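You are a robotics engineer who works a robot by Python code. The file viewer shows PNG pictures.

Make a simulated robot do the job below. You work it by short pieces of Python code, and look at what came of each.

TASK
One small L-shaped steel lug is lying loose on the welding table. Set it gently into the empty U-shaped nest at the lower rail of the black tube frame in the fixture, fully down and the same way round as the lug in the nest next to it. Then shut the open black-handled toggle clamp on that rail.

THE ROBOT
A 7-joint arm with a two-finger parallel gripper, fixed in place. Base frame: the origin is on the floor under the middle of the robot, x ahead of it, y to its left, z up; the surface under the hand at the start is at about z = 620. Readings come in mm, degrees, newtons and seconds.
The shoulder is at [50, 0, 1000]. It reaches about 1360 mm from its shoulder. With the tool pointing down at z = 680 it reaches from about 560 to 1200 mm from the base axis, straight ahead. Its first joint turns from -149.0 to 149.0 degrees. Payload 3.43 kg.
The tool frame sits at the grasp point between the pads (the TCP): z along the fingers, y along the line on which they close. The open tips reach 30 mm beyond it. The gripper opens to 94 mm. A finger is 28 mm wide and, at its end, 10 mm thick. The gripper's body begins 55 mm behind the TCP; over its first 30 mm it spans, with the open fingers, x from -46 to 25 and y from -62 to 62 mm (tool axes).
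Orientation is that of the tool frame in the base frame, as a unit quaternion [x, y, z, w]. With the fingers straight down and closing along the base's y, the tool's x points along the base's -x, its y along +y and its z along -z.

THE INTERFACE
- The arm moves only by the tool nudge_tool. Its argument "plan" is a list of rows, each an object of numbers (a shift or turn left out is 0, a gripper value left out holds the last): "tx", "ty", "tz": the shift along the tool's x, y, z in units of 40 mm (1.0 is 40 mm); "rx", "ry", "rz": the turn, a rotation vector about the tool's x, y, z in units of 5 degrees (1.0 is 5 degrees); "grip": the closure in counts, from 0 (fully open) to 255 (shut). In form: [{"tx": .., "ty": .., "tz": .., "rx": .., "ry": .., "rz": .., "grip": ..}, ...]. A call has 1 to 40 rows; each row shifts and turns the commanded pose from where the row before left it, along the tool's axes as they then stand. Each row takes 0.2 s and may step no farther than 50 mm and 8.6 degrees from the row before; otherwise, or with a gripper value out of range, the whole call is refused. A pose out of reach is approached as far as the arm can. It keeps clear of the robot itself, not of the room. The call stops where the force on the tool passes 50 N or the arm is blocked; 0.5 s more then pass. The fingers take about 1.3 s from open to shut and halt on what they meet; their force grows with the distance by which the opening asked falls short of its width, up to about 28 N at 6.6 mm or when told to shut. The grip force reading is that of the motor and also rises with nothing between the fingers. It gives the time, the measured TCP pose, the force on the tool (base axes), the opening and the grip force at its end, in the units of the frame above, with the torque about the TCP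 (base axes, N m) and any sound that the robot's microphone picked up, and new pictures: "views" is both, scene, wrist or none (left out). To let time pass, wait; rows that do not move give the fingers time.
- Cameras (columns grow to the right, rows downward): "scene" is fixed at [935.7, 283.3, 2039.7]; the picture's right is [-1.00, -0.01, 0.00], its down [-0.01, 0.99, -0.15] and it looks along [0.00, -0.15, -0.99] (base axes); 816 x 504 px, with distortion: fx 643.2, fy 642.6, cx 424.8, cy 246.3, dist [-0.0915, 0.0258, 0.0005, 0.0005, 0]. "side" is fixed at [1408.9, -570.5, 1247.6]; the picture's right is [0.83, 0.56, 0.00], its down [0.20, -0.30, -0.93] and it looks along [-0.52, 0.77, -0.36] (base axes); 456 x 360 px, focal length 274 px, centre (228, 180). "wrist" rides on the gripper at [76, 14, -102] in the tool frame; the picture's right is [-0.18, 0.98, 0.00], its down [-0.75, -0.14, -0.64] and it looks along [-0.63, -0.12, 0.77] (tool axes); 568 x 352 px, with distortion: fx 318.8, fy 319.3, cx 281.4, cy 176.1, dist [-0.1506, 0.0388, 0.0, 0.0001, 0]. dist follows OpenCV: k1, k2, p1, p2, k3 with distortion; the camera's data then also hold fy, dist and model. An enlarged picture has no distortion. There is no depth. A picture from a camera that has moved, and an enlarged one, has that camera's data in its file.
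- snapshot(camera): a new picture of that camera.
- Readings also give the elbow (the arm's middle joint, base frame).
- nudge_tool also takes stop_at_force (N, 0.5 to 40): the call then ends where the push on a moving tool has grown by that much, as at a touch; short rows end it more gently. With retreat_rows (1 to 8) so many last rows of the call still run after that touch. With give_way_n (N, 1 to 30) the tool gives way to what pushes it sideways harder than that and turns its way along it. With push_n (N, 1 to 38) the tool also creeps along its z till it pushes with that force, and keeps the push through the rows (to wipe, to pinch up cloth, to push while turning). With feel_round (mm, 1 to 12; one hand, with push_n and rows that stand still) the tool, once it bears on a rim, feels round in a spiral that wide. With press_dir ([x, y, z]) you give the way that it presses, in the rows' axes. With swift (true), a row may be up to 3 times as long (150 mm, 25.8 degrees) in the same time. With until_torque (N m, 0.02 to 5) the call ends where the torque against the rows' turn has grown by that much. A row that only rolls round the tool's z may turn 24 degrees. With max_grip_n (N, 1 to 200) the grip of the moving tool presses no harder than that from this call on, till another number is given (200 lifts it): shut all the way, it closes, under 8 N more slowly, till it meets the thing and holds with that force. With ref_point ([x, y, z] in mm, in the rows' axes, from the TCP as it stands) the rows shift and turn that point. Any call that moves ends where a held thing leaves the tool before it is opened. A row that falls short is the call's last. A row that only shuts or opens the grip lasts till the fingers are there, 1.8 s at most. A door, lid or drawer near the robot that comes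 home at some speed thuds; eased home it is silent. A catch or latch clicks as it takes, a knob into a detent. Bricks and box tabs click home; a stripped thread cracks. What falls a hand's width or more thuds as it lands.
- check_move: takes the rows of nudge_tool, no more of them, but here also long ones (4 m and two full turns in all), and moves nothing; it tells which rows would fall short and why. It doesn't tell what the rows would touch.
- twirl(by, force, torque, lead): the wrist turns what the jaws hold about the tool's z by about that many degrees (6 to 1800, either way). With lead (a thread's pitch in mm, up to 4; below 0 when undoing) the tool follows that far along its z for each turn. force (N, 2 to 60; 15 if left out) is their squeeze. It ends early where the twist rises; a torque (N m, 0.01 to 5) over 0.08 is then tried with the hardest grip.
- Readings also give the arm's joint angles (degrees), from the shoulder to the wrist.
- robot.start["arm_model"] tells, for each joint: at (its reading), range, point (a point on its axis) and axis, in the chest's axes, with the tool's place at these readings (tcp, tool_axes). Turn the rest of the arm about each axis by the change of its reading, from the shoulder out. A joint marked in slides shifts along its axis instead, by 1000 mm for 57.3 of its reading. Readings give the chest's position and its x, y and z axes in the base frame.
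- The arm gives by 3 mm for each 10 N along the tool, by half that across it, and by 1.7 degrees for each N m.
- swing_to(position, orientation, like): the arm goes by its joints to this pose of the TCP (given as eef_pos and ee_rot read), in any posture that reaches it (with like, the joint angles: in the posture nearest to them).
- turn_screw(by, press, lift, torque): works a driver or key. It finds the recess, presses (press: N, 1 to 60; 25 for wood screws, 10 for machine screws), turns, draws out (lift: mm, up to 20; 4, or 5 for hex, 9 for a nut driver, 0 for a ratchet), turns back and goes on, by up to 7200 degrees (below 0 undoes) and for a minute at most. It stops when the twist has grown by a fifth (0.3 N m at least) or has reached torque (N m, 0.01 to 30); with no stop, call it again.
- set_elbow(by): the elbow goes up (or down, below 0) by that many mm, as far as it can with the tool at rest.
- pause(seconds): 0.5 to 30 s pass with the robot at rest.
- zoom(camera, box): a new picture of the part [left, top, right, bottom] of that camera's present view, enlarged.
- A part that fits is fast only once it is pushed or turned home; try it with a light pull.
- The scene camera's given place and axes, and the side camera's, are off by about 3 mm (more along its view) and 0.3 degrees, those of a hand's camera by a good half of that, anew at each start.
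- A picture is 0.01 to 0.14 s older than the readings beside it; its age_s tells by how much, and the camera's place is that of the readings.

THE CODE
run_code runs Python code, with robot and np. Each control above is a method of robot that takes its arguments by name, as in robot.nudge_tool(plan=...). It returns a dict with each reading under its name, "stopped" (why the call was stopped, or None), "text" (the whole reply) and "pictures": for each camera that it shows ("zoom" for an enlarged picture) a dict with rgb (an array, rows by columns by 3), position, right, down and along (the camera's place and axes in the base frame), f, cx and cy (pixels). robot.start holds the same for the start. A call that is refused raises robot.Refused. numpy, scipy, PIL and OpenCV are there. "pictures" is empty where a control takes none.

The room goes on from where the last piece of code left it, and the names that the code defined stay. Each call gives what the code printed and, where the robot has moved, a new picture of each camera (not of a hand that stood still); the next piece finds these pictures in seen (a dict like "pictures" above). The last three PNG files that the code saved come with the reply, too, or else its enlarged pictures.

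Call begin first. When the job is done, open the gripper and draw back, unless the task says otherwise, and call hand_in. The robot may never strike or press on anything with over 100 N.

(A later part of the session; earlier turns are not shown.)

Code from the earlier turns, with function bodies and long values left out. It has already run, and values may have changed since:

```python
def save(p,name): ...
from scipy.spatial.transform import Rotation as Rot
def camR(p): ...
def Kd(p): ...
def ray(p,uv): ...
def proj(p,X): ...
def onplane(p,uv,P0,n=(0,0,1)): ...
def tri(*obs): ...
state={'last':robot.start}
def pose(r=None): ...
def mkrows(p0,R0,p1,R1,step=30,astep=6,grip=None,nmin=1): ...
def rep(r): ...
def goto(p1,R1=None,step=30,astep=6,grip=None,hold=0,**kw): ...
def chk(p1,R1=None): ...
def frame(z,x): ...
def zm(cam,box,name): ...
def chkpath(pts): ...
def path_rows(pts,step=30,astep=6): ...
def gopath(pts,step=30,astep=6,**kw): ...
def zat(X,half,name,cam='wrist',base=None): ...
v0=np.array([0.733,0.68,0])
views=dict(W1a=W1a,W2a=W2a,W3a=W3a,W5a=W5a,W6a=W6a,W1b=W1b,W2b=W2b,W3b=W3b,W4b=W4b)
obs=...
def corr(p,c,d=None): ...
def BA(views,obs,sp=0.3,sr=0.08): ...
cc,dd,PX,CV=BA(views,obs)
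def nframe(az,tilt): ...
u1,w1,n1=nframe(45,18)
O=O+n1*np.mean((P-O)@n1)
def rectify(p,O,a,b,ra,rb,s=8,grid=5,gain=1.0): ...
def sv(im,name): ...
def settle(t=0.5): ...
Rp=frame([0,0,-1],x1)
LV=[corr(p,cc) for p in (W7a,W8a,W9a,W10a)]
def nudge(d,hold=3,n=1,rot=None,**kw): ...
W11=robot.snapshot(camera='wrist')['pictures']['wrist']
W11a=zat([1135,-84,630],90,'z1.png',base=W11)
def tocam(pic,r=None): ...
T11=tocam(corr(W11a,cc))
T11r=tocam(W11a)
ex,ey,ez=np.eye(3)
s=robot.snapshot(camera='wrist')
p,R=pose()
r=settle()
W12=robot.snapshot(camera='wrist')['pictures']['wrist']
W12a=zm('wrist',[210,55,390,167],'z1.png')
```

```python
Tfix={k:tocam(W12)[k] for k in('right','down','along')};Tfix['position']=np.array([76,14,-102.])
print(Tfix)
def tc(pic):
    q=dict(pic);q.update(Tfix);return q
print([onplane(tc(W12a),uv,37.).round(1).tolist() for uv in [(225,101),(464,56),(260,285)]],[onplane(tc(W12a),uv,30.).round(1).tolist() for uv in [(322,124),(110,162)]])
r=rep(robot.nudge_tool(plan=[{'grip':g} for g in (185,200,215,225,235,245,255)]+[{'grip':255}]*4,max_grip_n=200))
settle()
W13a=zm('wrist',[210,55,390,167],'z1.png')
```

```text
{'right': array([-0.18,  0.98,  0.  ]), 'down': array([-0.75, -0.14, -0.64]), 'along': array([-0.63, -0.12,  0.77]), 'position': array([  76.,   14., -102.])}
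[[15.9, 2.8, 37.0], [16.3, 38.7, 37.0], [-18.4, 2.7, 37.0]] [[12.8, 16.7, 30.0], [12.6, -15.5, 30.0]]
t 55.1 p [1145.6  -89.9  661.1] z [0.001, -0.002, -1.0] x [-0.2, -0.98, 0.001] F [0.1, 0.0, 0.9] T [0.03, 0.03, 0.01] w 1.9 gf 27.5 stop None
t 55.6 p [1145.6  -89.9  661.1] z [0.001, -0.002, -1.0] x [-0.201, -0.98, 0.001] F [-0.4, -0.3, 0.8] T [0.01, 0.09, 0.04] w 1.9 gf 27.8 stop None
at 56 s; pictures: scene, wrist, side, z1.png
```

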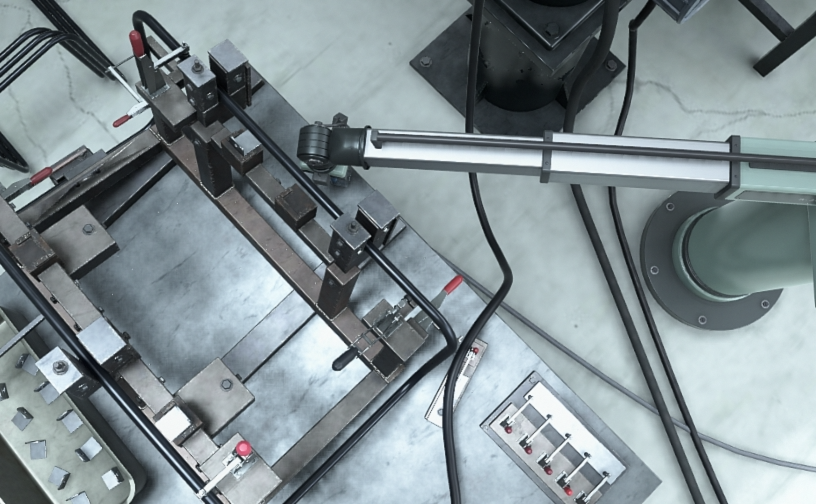

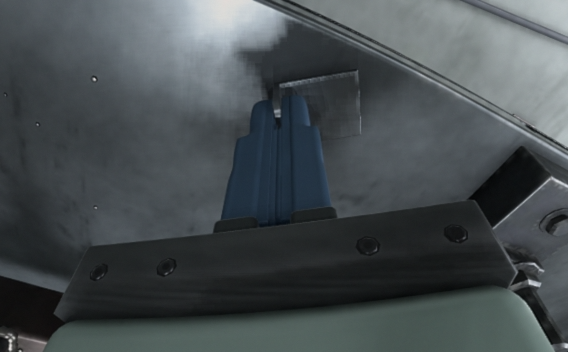

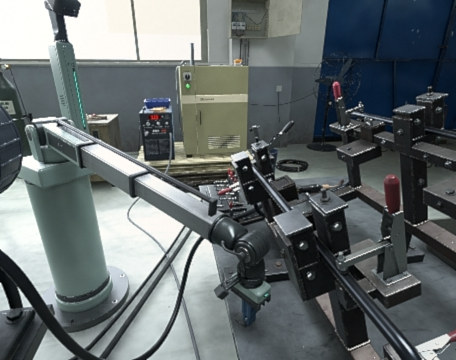

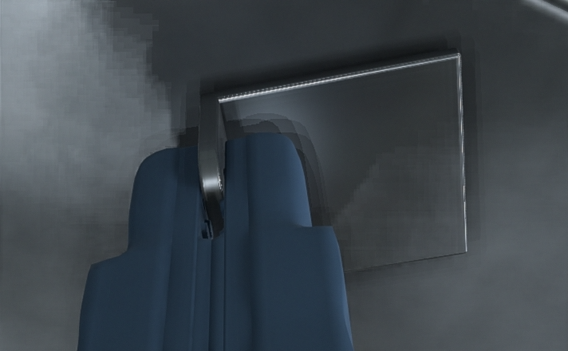

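```python
r=nudge([0,0,27],n=6,hold=1)
r=gopath([([1055,-130,695],Rp)],step=12)
settle()
W14a=zm('wrist',[210,55,390,167],'z1.png')
print([onplane(tc(W13a),uv,37.).round(1).tolist() for uv in [(219,100),(457,55),(466,251)]])
```

```text
t 57.3 p [1146.1  -88.6  687.9] z [0.003, -0.003, -1.0] x [-0.201, -0.98, 0.003] F [0.1, 0.2, 0.2] T [-0.02, 0.01, 0.01] w 2.1 gf 28.2 stop None
t 59.6 p [1055.5 -131.5  695. ] z [-0.005, -0.004, -1.0] x [-0.191, -0.982, 0.005] F [-0.6, 0.1, -1.5] T [0.01, 0.02, 0.01] w 1.8 gf 28.1 stop None
t 60.1 p [1055.6 -131.2  694.8] z [-0.005, -0.004, -1.0] x [-0.191, -0.982, 0.005] F [0.1, 1.0, -0.2] T [-0.01, -0.04, -0.01] w 1.8 gf 28.1 stop None
[[16.2, 2.0, 37.0], [16.6, 37.7, 37.0], [-17.9, 38.2, 37.0]]
at 60 s; pictures: scene, wrist, side, z1.png
```

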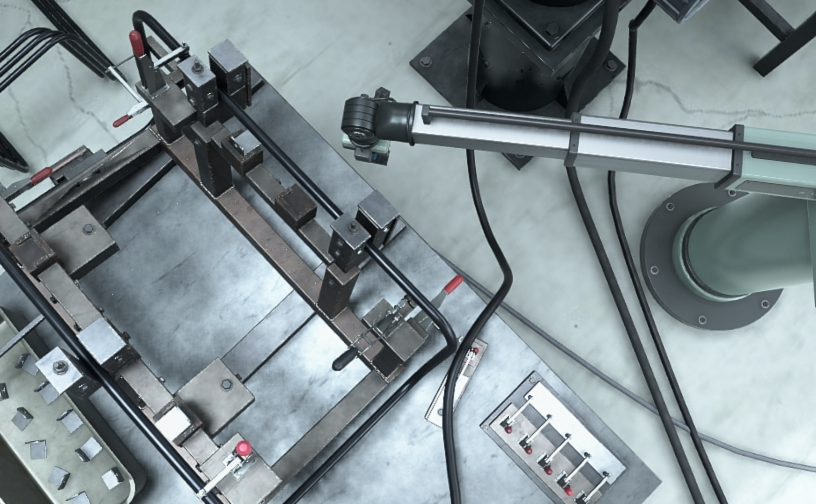

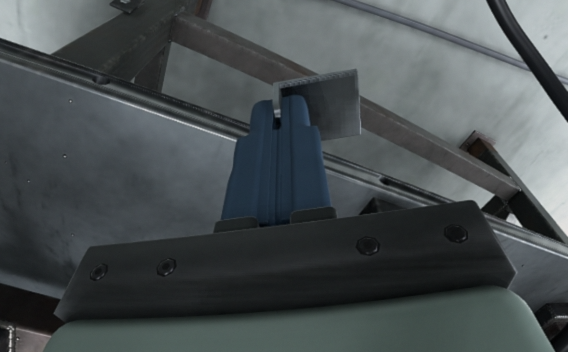

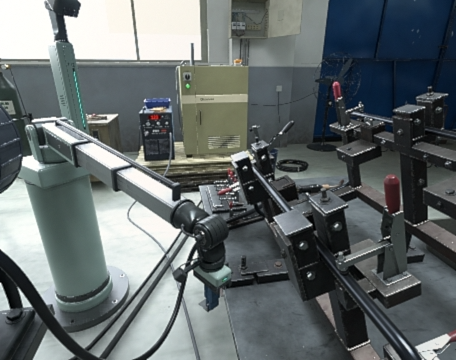

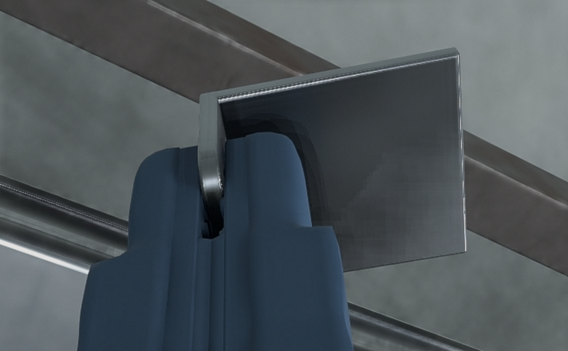

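```python
Rt=frame(-n1,-u1)
def NP(u,w,n):return O+u*u1+w*w1+n*n1
B1=np.array([u1,w1,n1])
def nc(X):return B1@(np.array(X)-O)
r=gopath([([1050,-130,1100],Rp)],step=22)
r=gopath([(NP(-30,-10,115),Rt),(NP(-2,5.2,105),Rt)],step=15,astep=4)
r=gopath([(NP(-2,5.2,66),Rt)],step=6,stop_at_force=4)
settle()
print(nc(pose()[0]),np.degrees(Rot.from_matrix(Rt.T@pose()[1]).as_rotvec()))
W15=robot.snapshot(camera='wrist')['pictures']['wrist']
W15a=zm('wrist',[190,15,410,151],'z1.png')
```

```text
t 64.3 p [1048.7 -132.4 1099.9] z [-0.008, 0.006, -1.0] x [-0.191, -0.981, -0.005] F [-0.7, 0.3, -0.7] T [-0.02, -0.04, -0.04] w 1.8 gf 28.1 stop None
t 68.3 p [1139.    32.1 1087.6] z [0.23, 0.219, -0.948] x [0.704, -0.71, 0.007] F [0.0, 0.0, -0.6] T [0.01, -0.02, -0.01] w 1.8 gf 28.9 stop None
t 70.6 p [1144.3   41.  1050. ] z [0.213, 0.216, -0.953] x [0.709, -0.705, -0.001] F [-0.6, -0.1, -0.8] T [-0.03, 0.02, 0.01] w 1.8 gf 28.5 stop None
t 71.1 p [1144.1   40.8 1049.9] z [0.216, 0.216, -0.952] x [0.707, -0.707, -0.0] F [0.6, 0.3, -0.5] T [0.02, 0.01, 0.03] w 1.8 gf 28.0 stop None
[-1.63  3.54 66.17] [-0.21 -0.03 -0.01]
at 71 s; pictures: scene, wrist, side, z1.png
```

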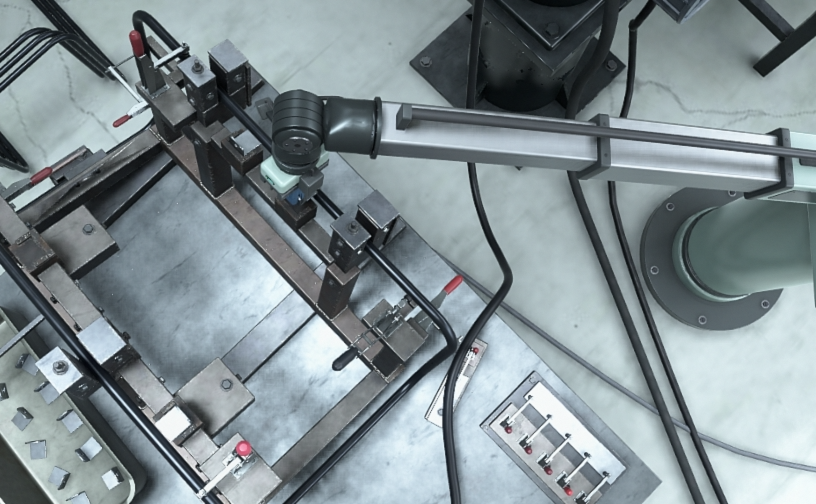

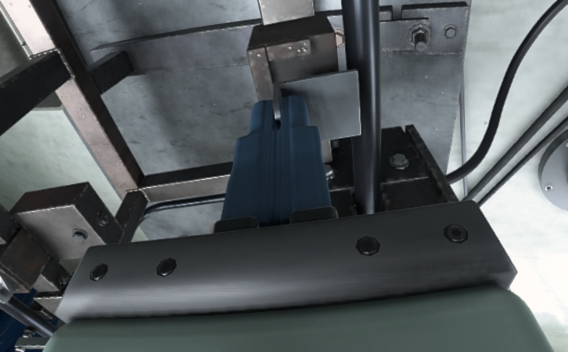

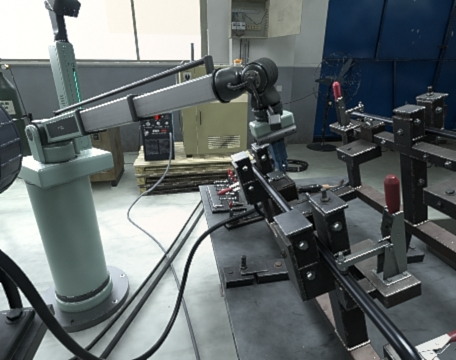

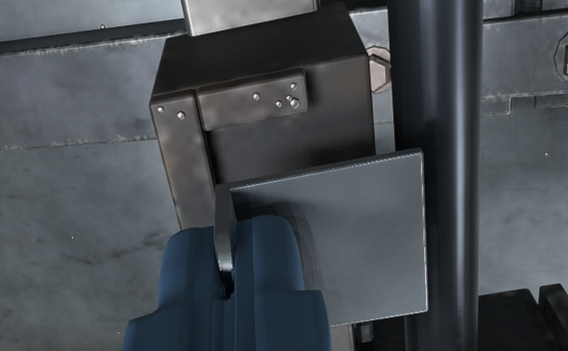

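```python
def lugnest(pic,spots,lugpts):
    p,R=pose();h=nc(p)[2];T=tc(pic)
    Rtn=B1@R  # tool->nest
    est=[]
    for k,uv in spots.items():
        Xn=nc(PX[k]);o,v=ray(T,uv);o=Rtn@o;v=Rtn@v
        s=(Xn[2]-h-o[2])/v[2];est.append(Xn-(o+s*v))
    est=np.array(est);print('TCP in nest frame by vision',est.round(2).tolist(),'by reading',nc(p))
    t=est.mean(0)
    for uv in lugpts: print('  lug pt',t+Rtn@onplane(T,uv,37.))
    return t
t=lugnest(W15a,dict(A=(160,109),B=(181,115),C=(256,96),D=(294,103)),[(230,189),(421,153),(426,311)])
r=nudge(-16*n1+1.3*w1,n=5,hold=0,stop_at_force=3);settle()
W16a=zm('wrist',[215,35,385,140],'z1.png')
```

```text
TCP in nest frame by vision [[-4.4, 3.76, 66.17], [-4.51, 3.88, 66.17], [-4.4, 3.94, 66.17], [-4.5, 4.04, 66.17]] by reading [-1.63  3.54 66.17]
  lug pt [-20.76   1.93  29.17]
  lug pt [-21.16 -34.1   29.3 ]
  lug pt [ 13.75 -34.13  29.31]
t 72.5 p [1148.7   45.8 1035.6] z [0.216, 0.216, -0.952] x [0.707, -0.707, -0.0] F [-0.4, -0.5, 0.1] T [-0.04, -0.05, -0.01] w 1.8 gf 27.7 stop None
t 73.0 p [1148.9   45.5 1035.6] z [0.216, 0.216, -0.952] x [0.707, -0.707, -0.0] F [0.3, 0.0, -0.7] T [0.04, 0.01, 0.0] w 1.8 gf 28.1 stop None
at 73 s; pictures: scene, wrist, side, z1.png
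```

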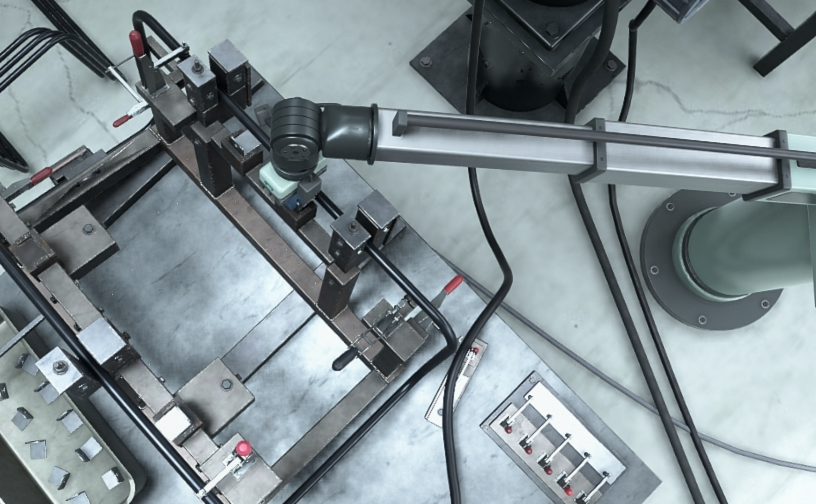

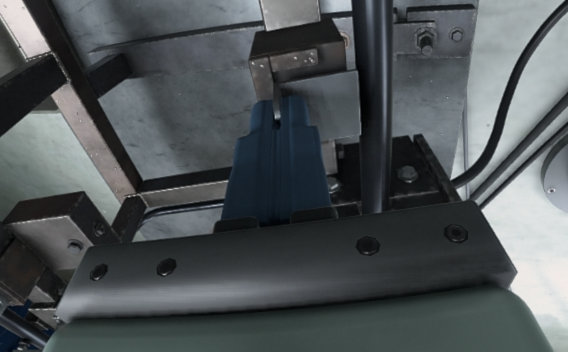

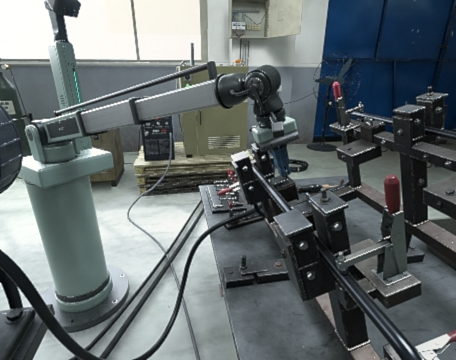

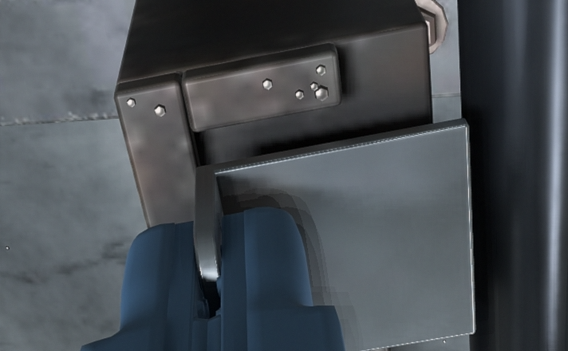

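```python
t=lugnest(W16a,dict(A=(131,103),B=(160,110),C=(267,84),D=(321,94)),[(216,175),(466,126),(472,332)])
```

```text
TCP in nest frame by vision [[-4.95, 6.07, 50.49], [-4.84, 6.13, 50.49], [-4.8, 6.22, 50.49], [-4.94, 6.34, 50.49]] by reading [-1.7   5.51 50.49]
  lug pt [-20.81   4.11  13.49]
  lug pt [-21.49 -31.8   13.62]
  lug pt [ 13.08 -31.75  13.64]
at 73 s; pictures: none, as the robot has not moved
```

```python
r=nudge(-7*n1-0.4*w1+1.1*u1,n=6,hold=0,stop_at_force=3);settle()
W17a=zm('wrist',[215,35,385,140],'z1.png')
```

```text
t 74.6 p [1151.6   48.3 1027.5] z [0.213, 0.215, -0.953] x [0.707, -0.707, -0.001] F [0.7, 0.7, -0.4] T [-0.01, 0.01, 0.0] w 1.8 gf 27.8 stop None
t 75.1 p [1151.5   48.3 1027.7] z [0.215, 0.215, -0.953] x [0.707, -0.707, 0.0] F [0.4, -1.1, 0.0] T [-0.03, 0.0, 0.0] w 1.8 gf 28.2 stop None
at 75 s; pictures: scene, wrist, side, z1.png
```

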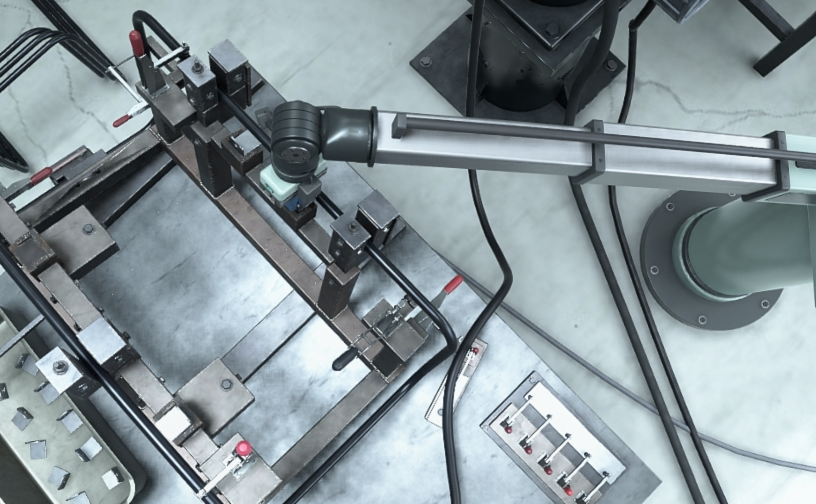

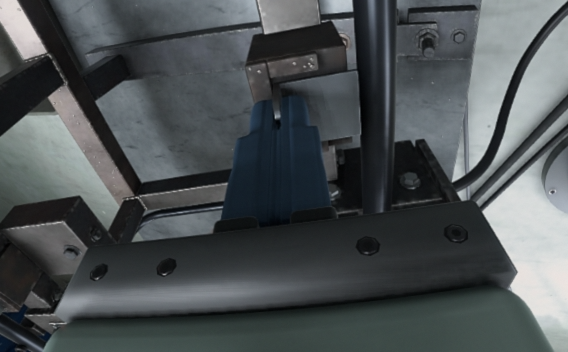

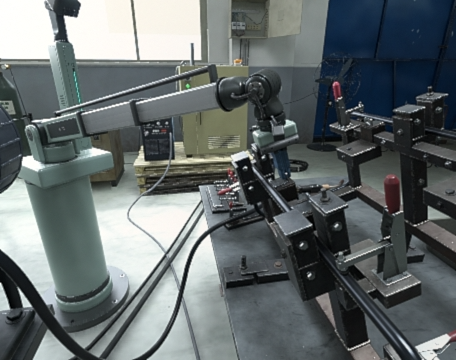

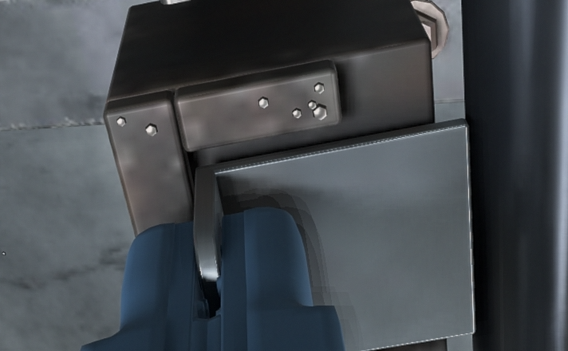

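```python
t=lugnest(W17a,dict(A=(121,121),B=(151,129),C=(263,102),D=(320,112)),[(216,175),(466,126),(472,332)])
r=nudge(-12*n1+(5.75-t[1])*w1*0.5,n=20,hold=0,stop_at_force=3);settle(0.8)
print(nc(pose()[0]),B1@np.array(state['last']['contact_force']))
W18a=zm('wrist',[215,35,385,140],'z1.png')
```

```text
TCP in nest frame by vision [[-4.21, 5.42, 41.8], [-4.2, 5.39, 41.8], [-4.16, 5.48, 41.8], [-4.26, 5.66, 41.8]] by reading [-1.56  6.7  41.8 ]
  lug pt [-20.16   3.34   4.81]
  lug pt [-20.84 -32.58   5.01]
  lug pt [ 13.72 -32.53   5.  ]
t 77.5 p [1151.8   49.2 1024.5] z [0.215, 0.214, -0.953] x [0.706, -0.708, 0.0] F [0.2, -1.0, 0.0] T [0.0, -0.03, -0.02] w 1.8 gf 28.0 stop stopped in row 9: the force on the tool changed by as much as was asked; the commanded pose now lies on the row's line, as far along as the tool got
t 78.3 p [1151.7   49.2 1024.5] z [0.215, 0.214, -0.953] x [0.706, -0.708, 0.0] F [0.1, -0.6, -0.4] T [-0.04, -0.02, 0.0] w 1.8 gf 28.5 stop None
[-1.06  6.45 38.52] [-0.49 -0.46 -0.27]
at 78 s; pictures: scene, wrist, side, z1.png
```

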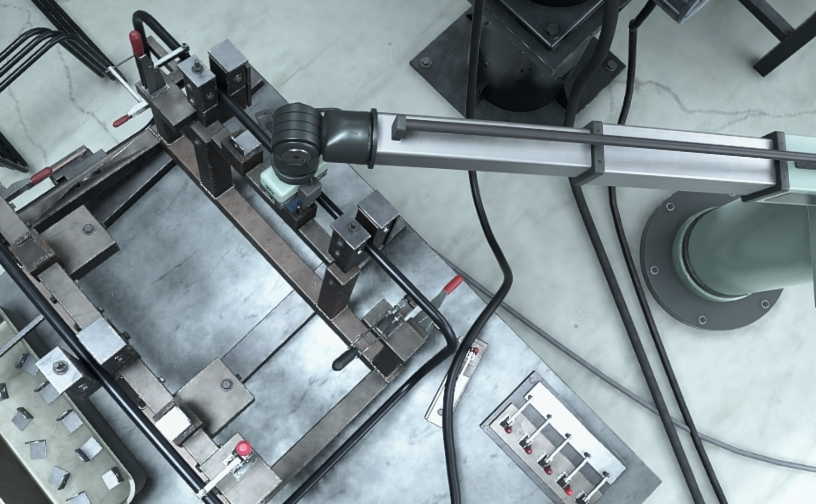

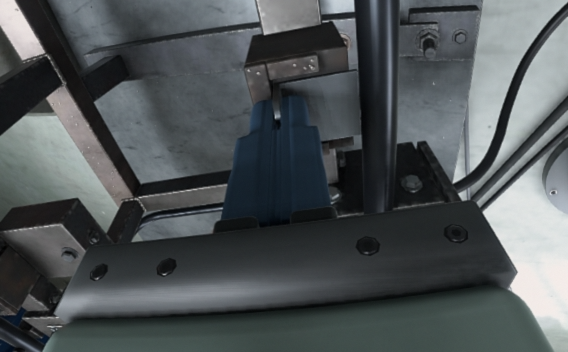

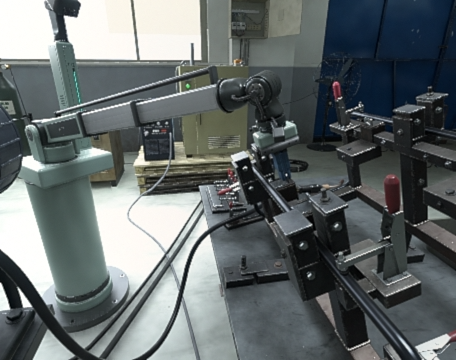

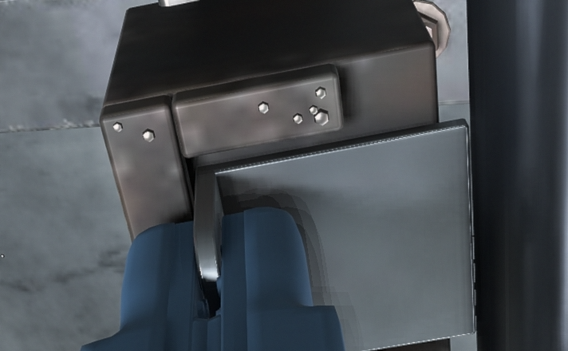

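```python
def show():
    r=state['last'];print('    nest p',nc(r['eef_pos']),'F',B1@np.array(r['contact_force']),'T',B1@np.array(r['ft_torque']))
    return B1@np.array(r['contact_force'])
for i in range(7):
    r=nudge(-0.8*n1,hold=5);F=show()
    if np.linalg.norm(F)>4.5:break
W19a=zm('wrist',[215,35,385,140],'z1.png')
```

```text
t 79.6 p [1151.6   49.1 1024.4] z [0.215, 0.214, -0.953] x [0.706, -0.708, 0.0] F [0.1, -0.1, 1.8] T [-0.01, -0.01, -0.01] w 1.8 gf 28.1 stop None
    nest p [-1.06  6.28 38.46] F [-0.14  0.56  1.71] T [-0.   -0.02 -0.01]
t 80.9 p [1151.6   49.1 1024.4] z [0.215, 0.214, -0.953] x [0.706, -0.708, 0.0] F [0.0, -0.5, 2.4] T [-0.04, 0.02, -0.01] w 1.8 gf 27.6 stop None
    nest p [-1.06  6.28 38.46] F [-0.35  0.41  2.39] T [ 0.04 -0.02 -0.01]
t 82.2 p [1151.7   49.1 1024.4] z [0.214, 0.213, -0.953] x [0.706, -0.708, 0.001] F [-1.1, -1.7, 3.8] T [-0.05, 0.05, 0.0] w 1.8 gf 28.1 stop None
    nest p [-1.13  6.35 38.44] F [-0.42 -0.71  4.23] T [ 0.07 -0.    0.  ]
t 83.5 p [1151.7   49.1 1024.4] z [0.215, 0.214, -0.953] x [0.706, -0.708, 0.0] F [-1.0, -2.6, 6.6] T [-0.03, 0.04, 0.03] w 1.8 gf 28.3 stop None
    nest p [-1.13  6.35 38.44] F [-1.13 -0.38  7.06] T [0.05 0.02 0.03]
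at 84 s; pictures: scene, wrist, side, z1.png
```

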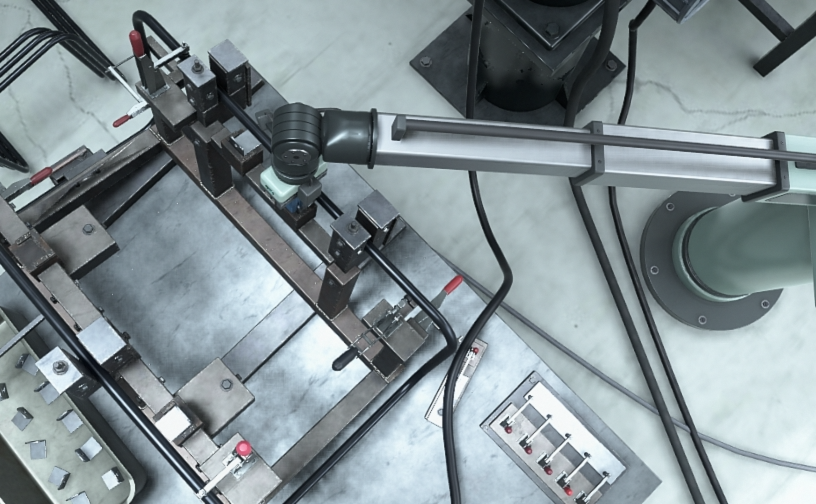

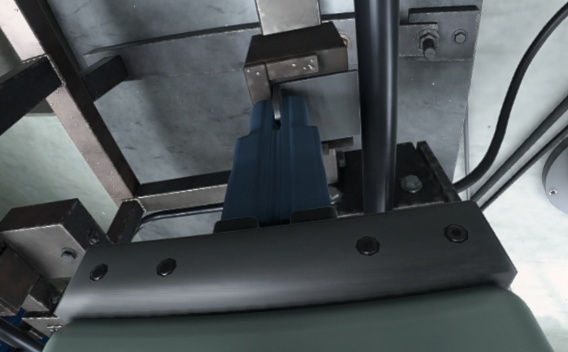

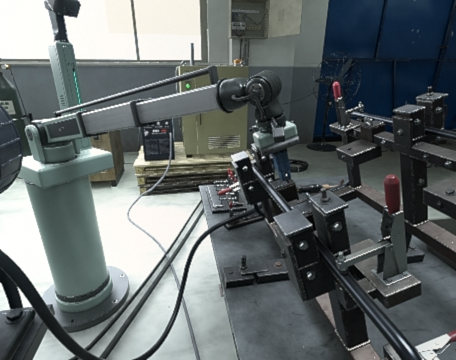

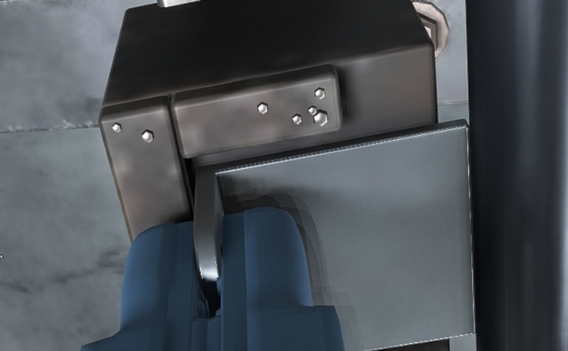

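```python
def meanFT(k=10):
    F=[];T=[]
    for i in range(k):
        r=robot.pause(seconds=0.5);F.append(r['contact_force']);T.append(r['ft_torque'])
    state['last']=r
    F=np.array(F)@B1.T;T=np.array(T)@B1.T*1000
    print('F',F.mean(0),F.std(0),'T',T.mean(0),T.std(0));return F.mean(0),T.mean(0)
Fm,Tm=meanFT(12)
Sa=zat([1155,54,990],40,'z1.png',cam='scene')
Da=zat([1155,54,990],32,'z2.png',cam='side')
```

```text
F [-0.27 -0.59  7.03] [0.44 0.46 0.46] T [52.44  2.97  3.42] [14.28 22.16 13.58]
at 90 s; pictures: scene, wrist, side, z1.png, z2.png
```

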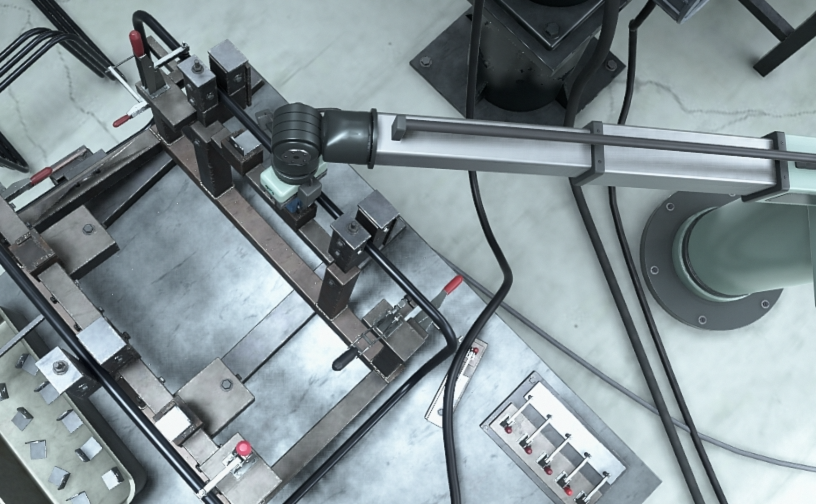

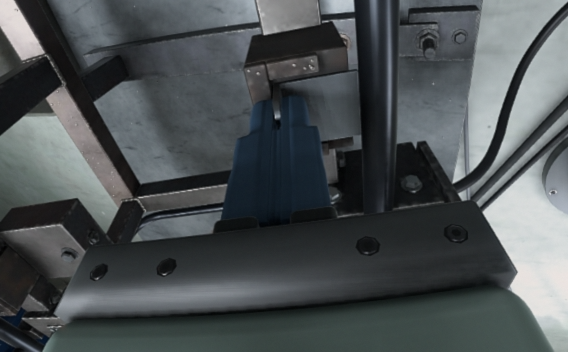

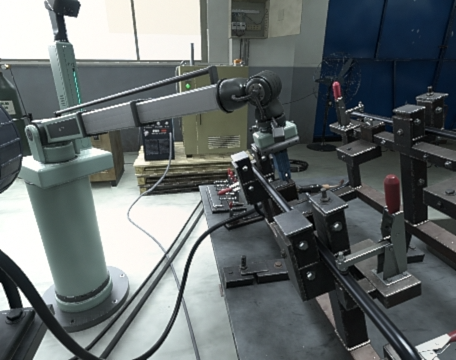

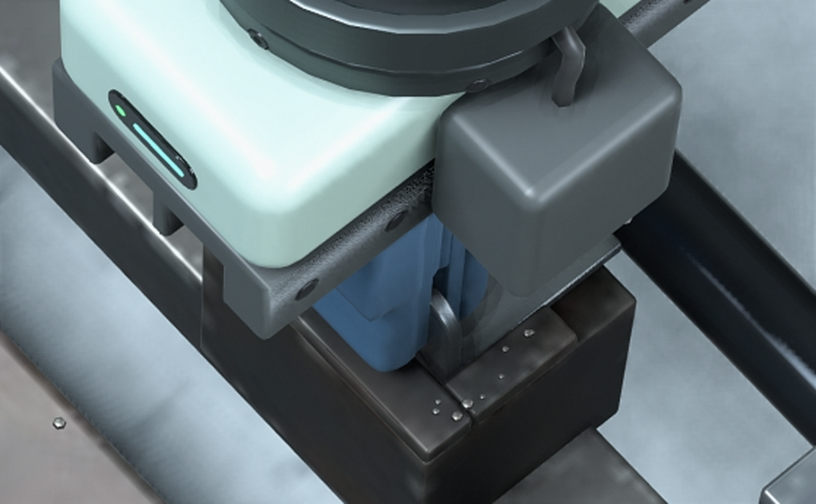

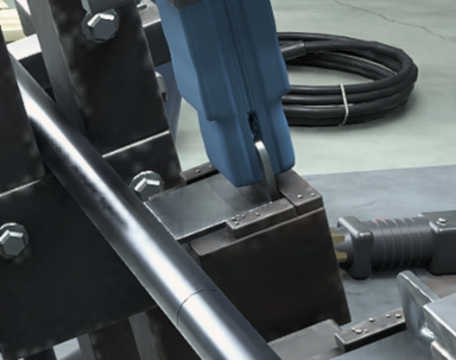

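```python
r=nudge(2.0*n1,hold=4);show()
r=rep(robot.nudge_tool(plan=[{'grip':g} for g in (245,238,230,222,214,210)]+[{'tx':0}]*3));show()
W20a=zm('wrist',[215,35,385,140],'z1.png')
r=nudge(30*n1,n=10,hold=2,stop_at_force=4);show()
W21a=zm('wrist',[205,20,395,138],'z2.png')
```

```text
t 90.7 p [1151.7   49.2 1024.4] z [0.217, 0.214, -0.953] x [0.706, -0.708, 0.002] F [0.6, -1.8, 2.3] T [-0.06, 0.03, 0.02] w 1.8 gf 27.9 stop None
    nest p [-1.06  6.42 38.42] F [-1.7  -0.1   2.45] T [ 0.06 -0.01  0.03]
t 94.0 p [1151.5   49.2 1024.2] z [0.215, 0.214, -0.953] x [0.706, -0.708, 0.0] F [-0.3, 0.4, 0.1] T [0.01, -0.01, -0.01] w 16.8 gf 0.0 stop None
    nest p [-0.92  6.22 38.27] F [0.49 0.1  0.07] T [-0.01 -0.   -0.01]
t 96.6 p [1142.9   42.9 1051.7] z [0.215, 0.214, -0.953] x [0.706, -0.708, 0.0] F [0.1, 0.5, -0.6] T [-0.02, 0.05, -0.01] w 16.8 gf 0.1 stop None
    nest p [ 0.71  4.7  67.68] F [ 0.28  0.22 -0.7 ] T [ 0.05  0.02 -0.02]
at 97 s; pictures: scene, wrist, side, z1.png, z2.png
```

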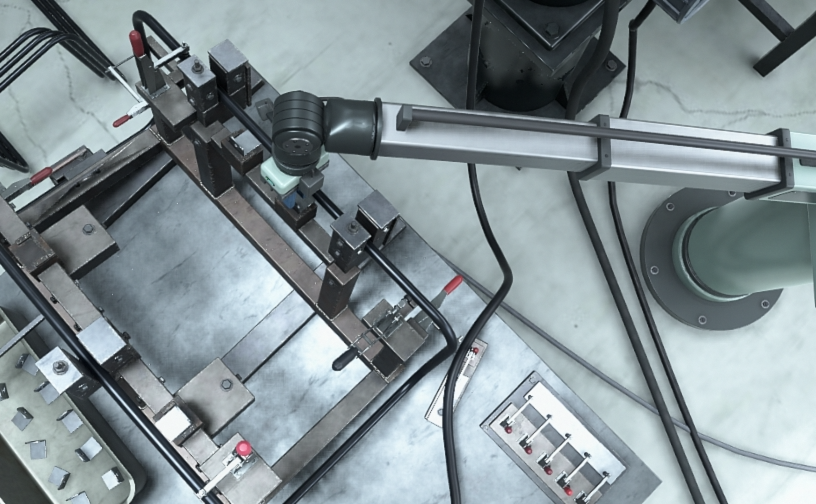

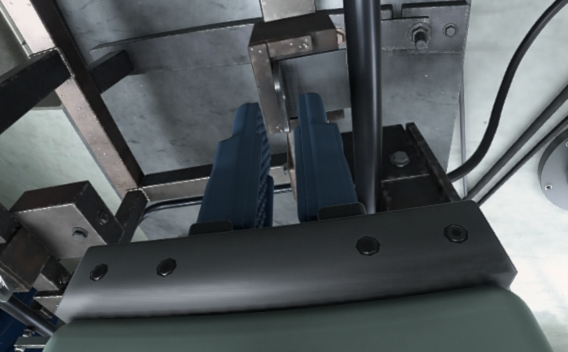

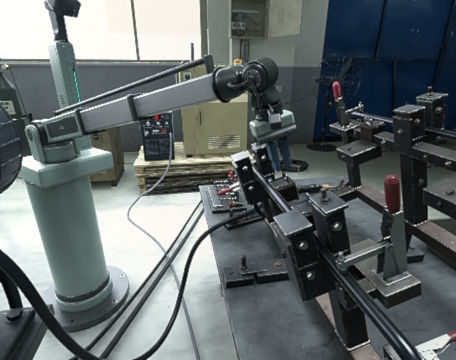

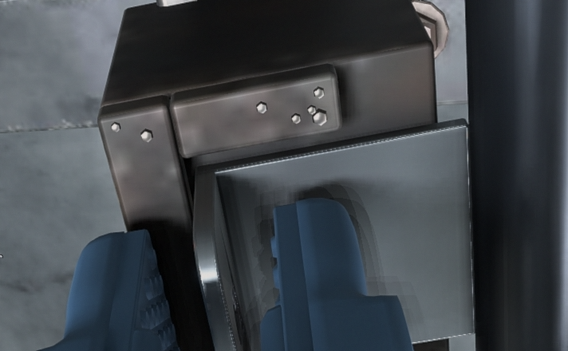

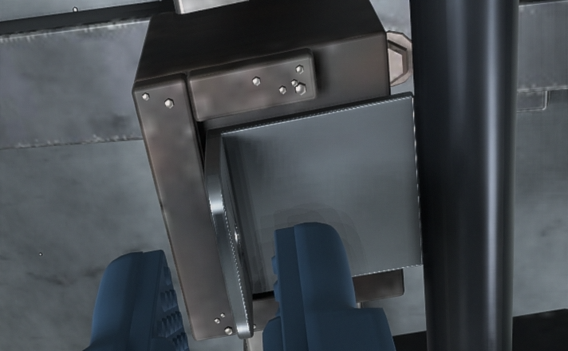

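```python
r=gopath([(NP(-10,0,105),Rt)],step=15)
r=rep(robot.nudge_tool(plan=[{'grip':0}]))
r=gopath([(NP(-20,-5,105),frame([0.05,0.05,-1],-v0))],step=15,astep=6)
settle()
W22=robot.snapshot(camera='wrist')['pictures']['wrist']
W22a=zat(NP(-2,-8,0),80,'z1.png',base=W22)
r=gopath([(NP(10,-5,95),frame(-n1,u1))],step=15,astep=6)
settle()
W23=robot.snapshot(camera='wrist')['pictures']['wrist']
W23a=zat(NP(-2,-8,0),80,'z2.png',base=W23)
```

```text
t 97.6 p [1140.3   24.9 1086.7] z [0.217, 0.224, -0.95] x [0.706, -0.708, -0.006] F [-0.3, -0.5, 0.5] T [-0.02, 0.01, -0.04] w 16.8 gf 0.1 stop None
t 99.2 p [1140.3   24.8 1086.5] z [0.217, 0.224, -0.95] x [0.706, -0.708, -0.006] F [0.7, 0.3, -0.5] T [0.0, -0.03, 0.0] w 94.0 gf 0.1 stop None
t 102.9 p [1142.5   13.7 1082.9] z [0.049, 0.045, -0.998] x [-0.727, -0.683, -0.066] F [-0.4, 0.3, 0.9] T [-0.01, 0.0, -0.01] w 94.0 gf 0.2 stop None
t 103.4 p [1142.8   12.5 1082.8] z [0.049, 0.045, -0.998] x [-0.726, -0.685, -0.066] F [-0.6, 0.1, 0.2] T [0.0, 0.03, -0.01] w 94.0 gf 0.2 stop None
t 106.9 p [1124.9   37.2 1075.8] z [0.225, 0.22, -0.949] x [-0.699, 0.715, -0.0] F [0.0, 0.0, 0.5] T [-0.01, -0.02, -0.03] w 94.0 gf 0.1 stop None
t 107.4 p [1125.1   37.2 1075.6] z [0.225, 0.22, -0.949] x [-0.7, 0.714, -0.001] F [-0.6, -1.2, 0.7] T [-0.02, 0.0, -0.01] w 94.0 gf 0.2 stop None
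at 107 s; pictures: scene, wrist, side, z1.png, z2.png
```

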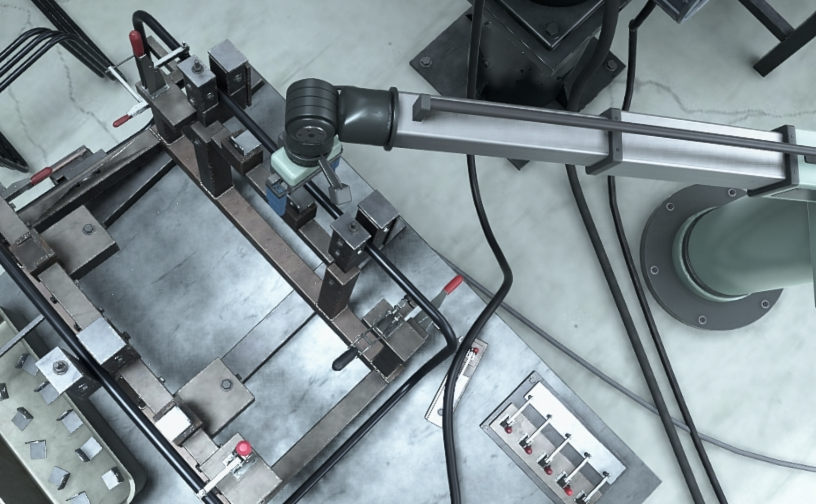

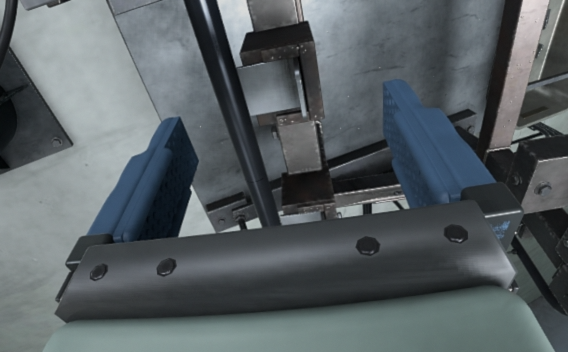

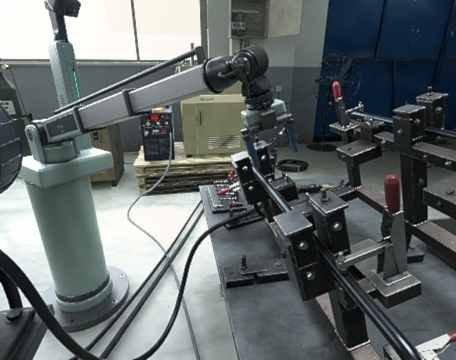

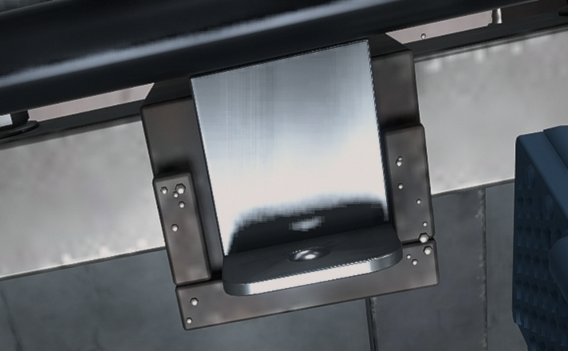

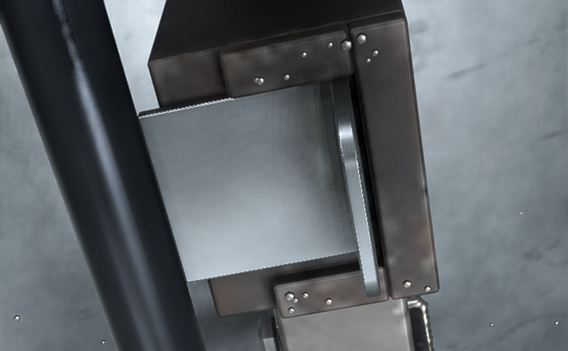

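```python
views.update(W21a=W21a,W22a=W22a,W23a=W23a)
for k,d in {'A':dict(W21a=(145,96),W22a=(188,321),W23a=(428,289)),'B':dict(W21a=(169,102),W22a=(194,302),W23a=(406,284)),
 'C':dict(W21a=(256,81),W22a=(175,228),W23a=(328,301)),'D':dict(W21a=(300,88),W22a=(180,189),W23a=(290,296)),
 'E':dict(W22a=(400,161),W23a=(259,81)),'F':dict(W22a=(401,187),W23a=(286,77)),'G':dict(W22a=(424,238),W23a=(346,45)),'H':dict(W21a=(228,330),W22a=(428,250),W23a=(362,38))}.items(): obs[k].update(d)
obs['newm']=dict(W21a=(412,95),W22a=(192,78),W23a=(187,281));obs['newp']=dict(W21a=(421,263),W22a=(367,40),W23a=(140,118))
cc2,dd2,PX2,CV2=BA(views,obs,sp=0.6,sr=0.1)
for k in PX2:print(k,nc(PX2[k]))
```

```text
cost 20.303796233498936 n 262 c [-0.   -0.47  0.62 -0.2   0.23  0.02]
W1 [-0.43  0.    0.17  0.01 -0.04 -0.03]
W2 [-0.1  -0.19  0.22  0.02  0.01 -0.04]
W21 [-0.49 -0.29 -0.04  0.02 -0.04 -0.  ]
W22 [ 1.4  -0.23 -0.95  0.06  0.05 -0.01]
W23 [ 0.01  0.33  0.43 -0.02  0.02  0.01]
W3 [ 0.17  0.45  0.22 -0.05  0.01 -0.01]
W4 [-0.35 -0.05  0.07 -0.   -0.03  0.05]
W5 [ 0.16 -0.09 -0.56 -0.02 -0.02  0.01]
W6 [ 0.27  0.15 -0.05 -0.01  0.02  0.03]
A [-28.61  15.83   0.93]
B [-26.64  11.78   0.85]
C [-27.46  -4.75   0.99]
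D [-24.69 -12.41   1.01]
E [19.7  -9.17  0.92]
F [19.36 -4.13  0.86]
G [22.81  7.28  0.94]
H [23.39 10.13  0.76]
I [-117.65   10.91    1.36]
J [-119.39    4.13    0.56]
K [-116.14   -3.23    0.71]
L [-119.38   -9.06    0.77]
M [-166.38   15.94    1.4 ]
lugm [-159.29  -32.54   -1.84]
lugp [-124.33  -32.58   -2.2 ]
blkm [-29.69 -29.15  -4.83]
blkp [ 25.2  -28.91  -4.8 ]
newm [-18.5  -32.86  -2.01]
newp [ 16.46 -32.78  -1.79]
at 107 s; pictures: none, as the robot has not moved
```

```python
RA=frame(-n1,u1)
print(NP(300,30,170))
r=gopath([(NP(10,0,175),RA),(NP(290,30,170),RA)],step=25)
settle()
W24=robot.snapshot(camera='wrist')['pictures']['wrist']
W24a=zat(NP(251,60,30),150,'z1.png',base=W24)
Sb=zm('scene',[320,260,470,390],'z2.png')
```

```text
[ 925.92  249.19 1156.83]
t 111.0 p [ 933.7  242.5 1156.3] z [0.214, 0.213, -0.953] x [-0.707, 0.707, -0.001] F [0.7, 0.3, -1.3] T [-0.02, -0.01, 0.02] w 94.0 gf 0.0 stop None
t 111.5 p [ 934.   242.2 1156.3] z [0.214, 0.213, -0.953] x [-0.707, 0.707, -0.001] F [0.6, 0.6, -0.5] T [0.02, -0.03, 0.01] w 94.0 gf 0.0 stop None
at 111 s; pictures: scene, wrist, side, z1.png, z2.png
```

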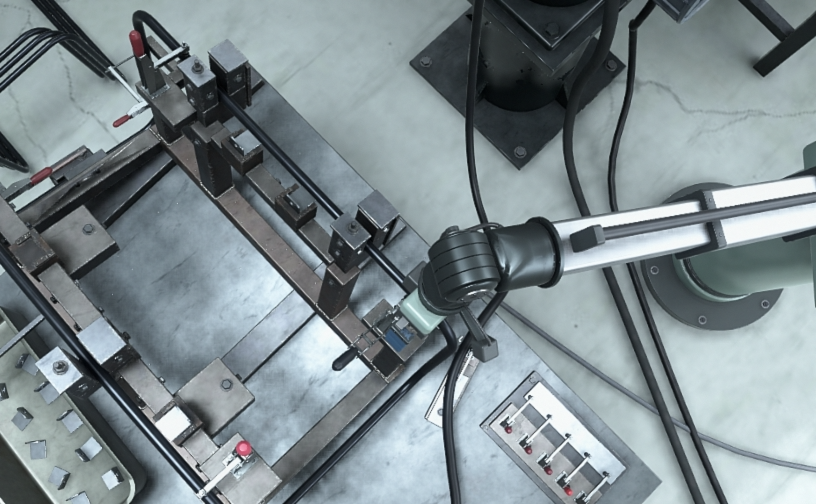

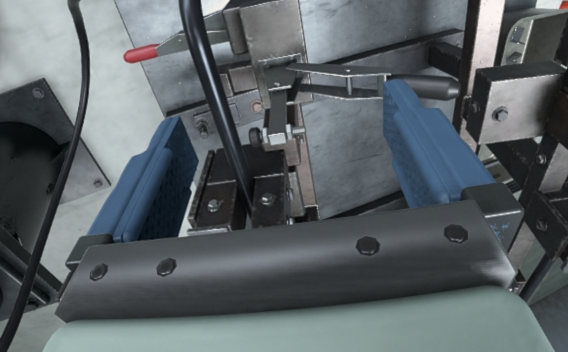

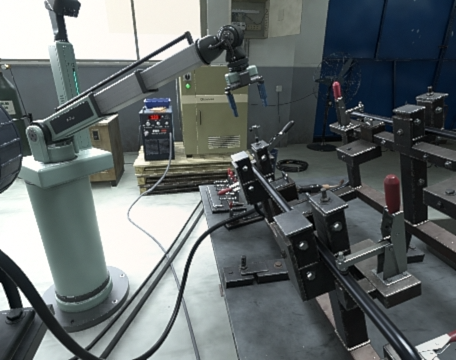

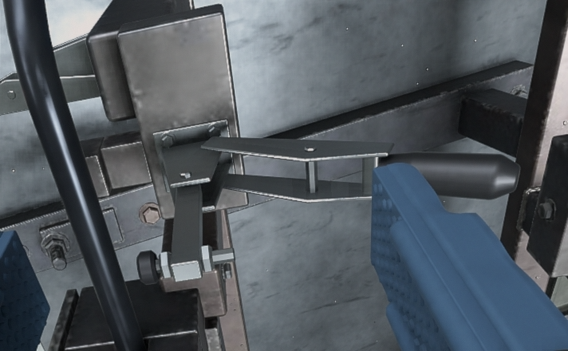

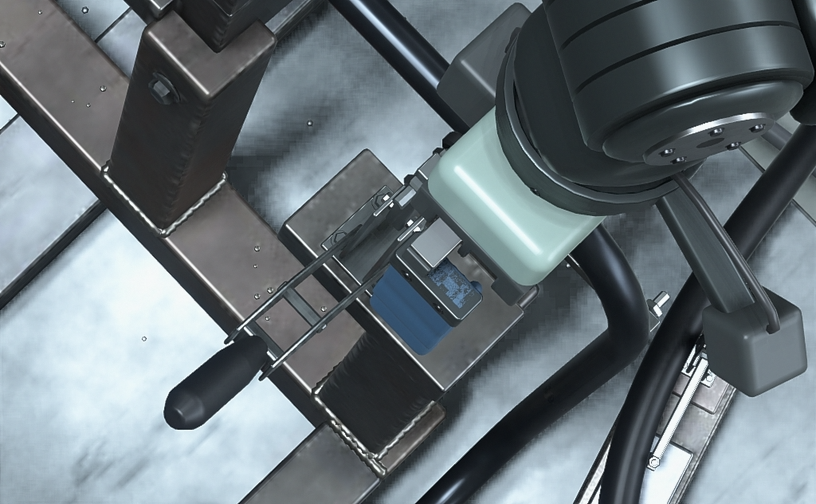

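```python
a=np.radians(40)
RS=frame(-n1*np.cos(a)-u1*np.sin(a),u1)
r=gopath([(NP(350,50,150),RS),(NP(350,50,85),RS)],step=15,astep=5)
settle()
W25=robot.snapshot(camera='wrist')['pictures']['wrist']
W25a=zat(NP(251,60,20),150,'z1.png',base=W25)
W25b=zat(NP(251,25,0),70,'z2.png',base=W25)
print(state['last']['joint angles'])
```

```text
t 114.5 p [ 920.4  316.9 1082.2] z [0.626, -0.284, -0.726] x [-0.399, 0.683, -0.612] F [-0.2, -0.5, -0.1] T [0.0, -0.03, 0.02] w 94.0 gf 0.1 stop None
t 115.0 p [ 920.3  316.8 1082.4] z [0.626, -0.281, -0.727] x [-0.401, 0.684, -0.61] F [-0.1, 0.2, 0.7] T [0.01, 0.01, -0.04] w 94.0 gf 0.1 stop None
[-26.6, 105.3, 10.3, 10.6, -33.2, -76.9, 77.4]
at 115 s; pictures: scene, wrist, side, z1.png, z2.png
```

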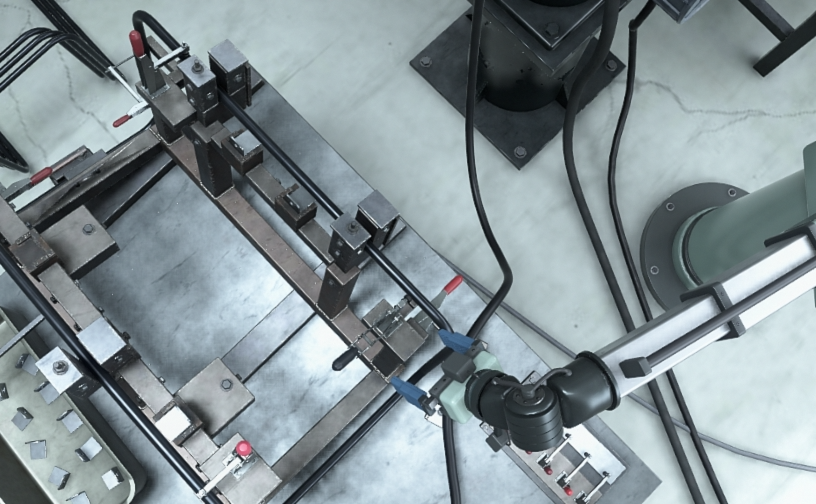

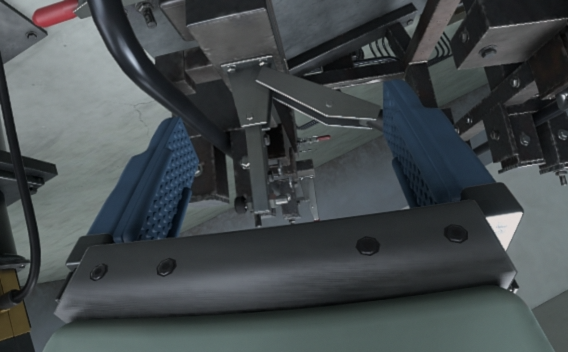

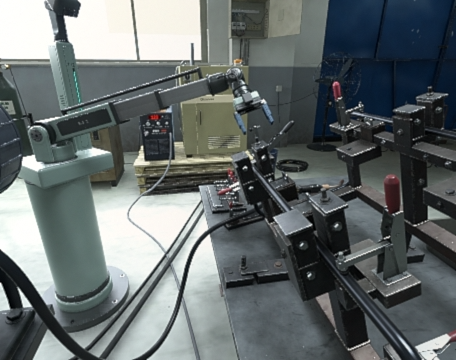

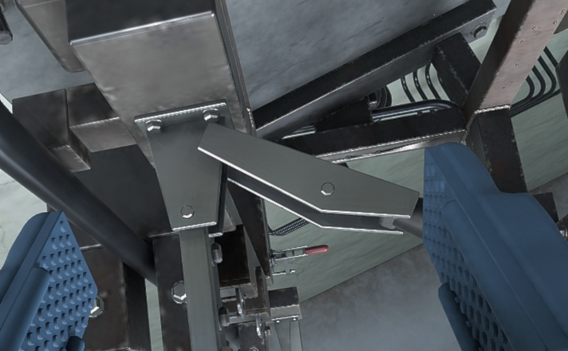

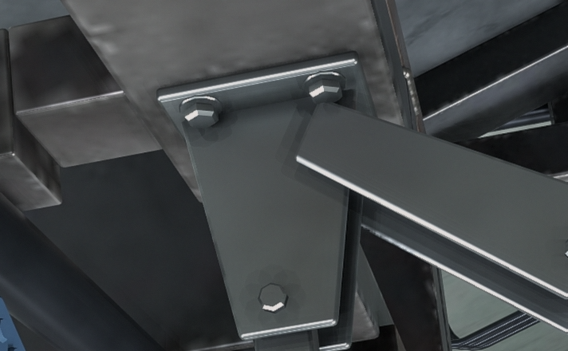

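```python
r=gopath([(NP(360,95,100),RS)],step=15,astep=5)
settle()
W26=robot.snapshot(camera='wrist')['pictures']['wrist']
W26a=zat(NP(251,80,35),140,'z1.png',base=W26)
c24,c25,c26=[corr(p,cc2) for p in (W24a,W25a,W26a)]
for nm,a,b in [('handle rivet',(309,150),(327,189)),('arm pivot',(185,176),(187,212)),('plate corner',(202,146),(198,149)),('plate top',(391,155),(411,215))]:
    X,e=tri((c24,a),(c25,b));print(nm,nc(X),e)
```

```text
t 116.2 p [ 943.1  349.9 1112. ] z [0.619, -0.281, -0.733] x [-0.409, 0.682, -0.606] F [-0.3, 0.3, -0.4] T [0.0, -0.02, -0.02] w 94.0 gf 0.0 stop None
t 116.7 p [ 943.   349.6 1111.9] z [0.619, -0.281, -0.734] x [-0.407, 0.683, -0.606] F [0.6, 0.0, 0.3] T [0.01, -0.01, 0.0] w 94.0 gf 0.1 stop None
handle rivet [262.68  76.96  27.37] [0.86 0.86]
arm pivot [259.99  19.29  25.73] [0.6 0.6]
plate corner [263.09  27.77   0.42] [0.37 0.37]
plate top [260.91 108.02  43.25] [0.13 0.13]
at 117 s; pictures: scene, wrist, side, z1.png
```

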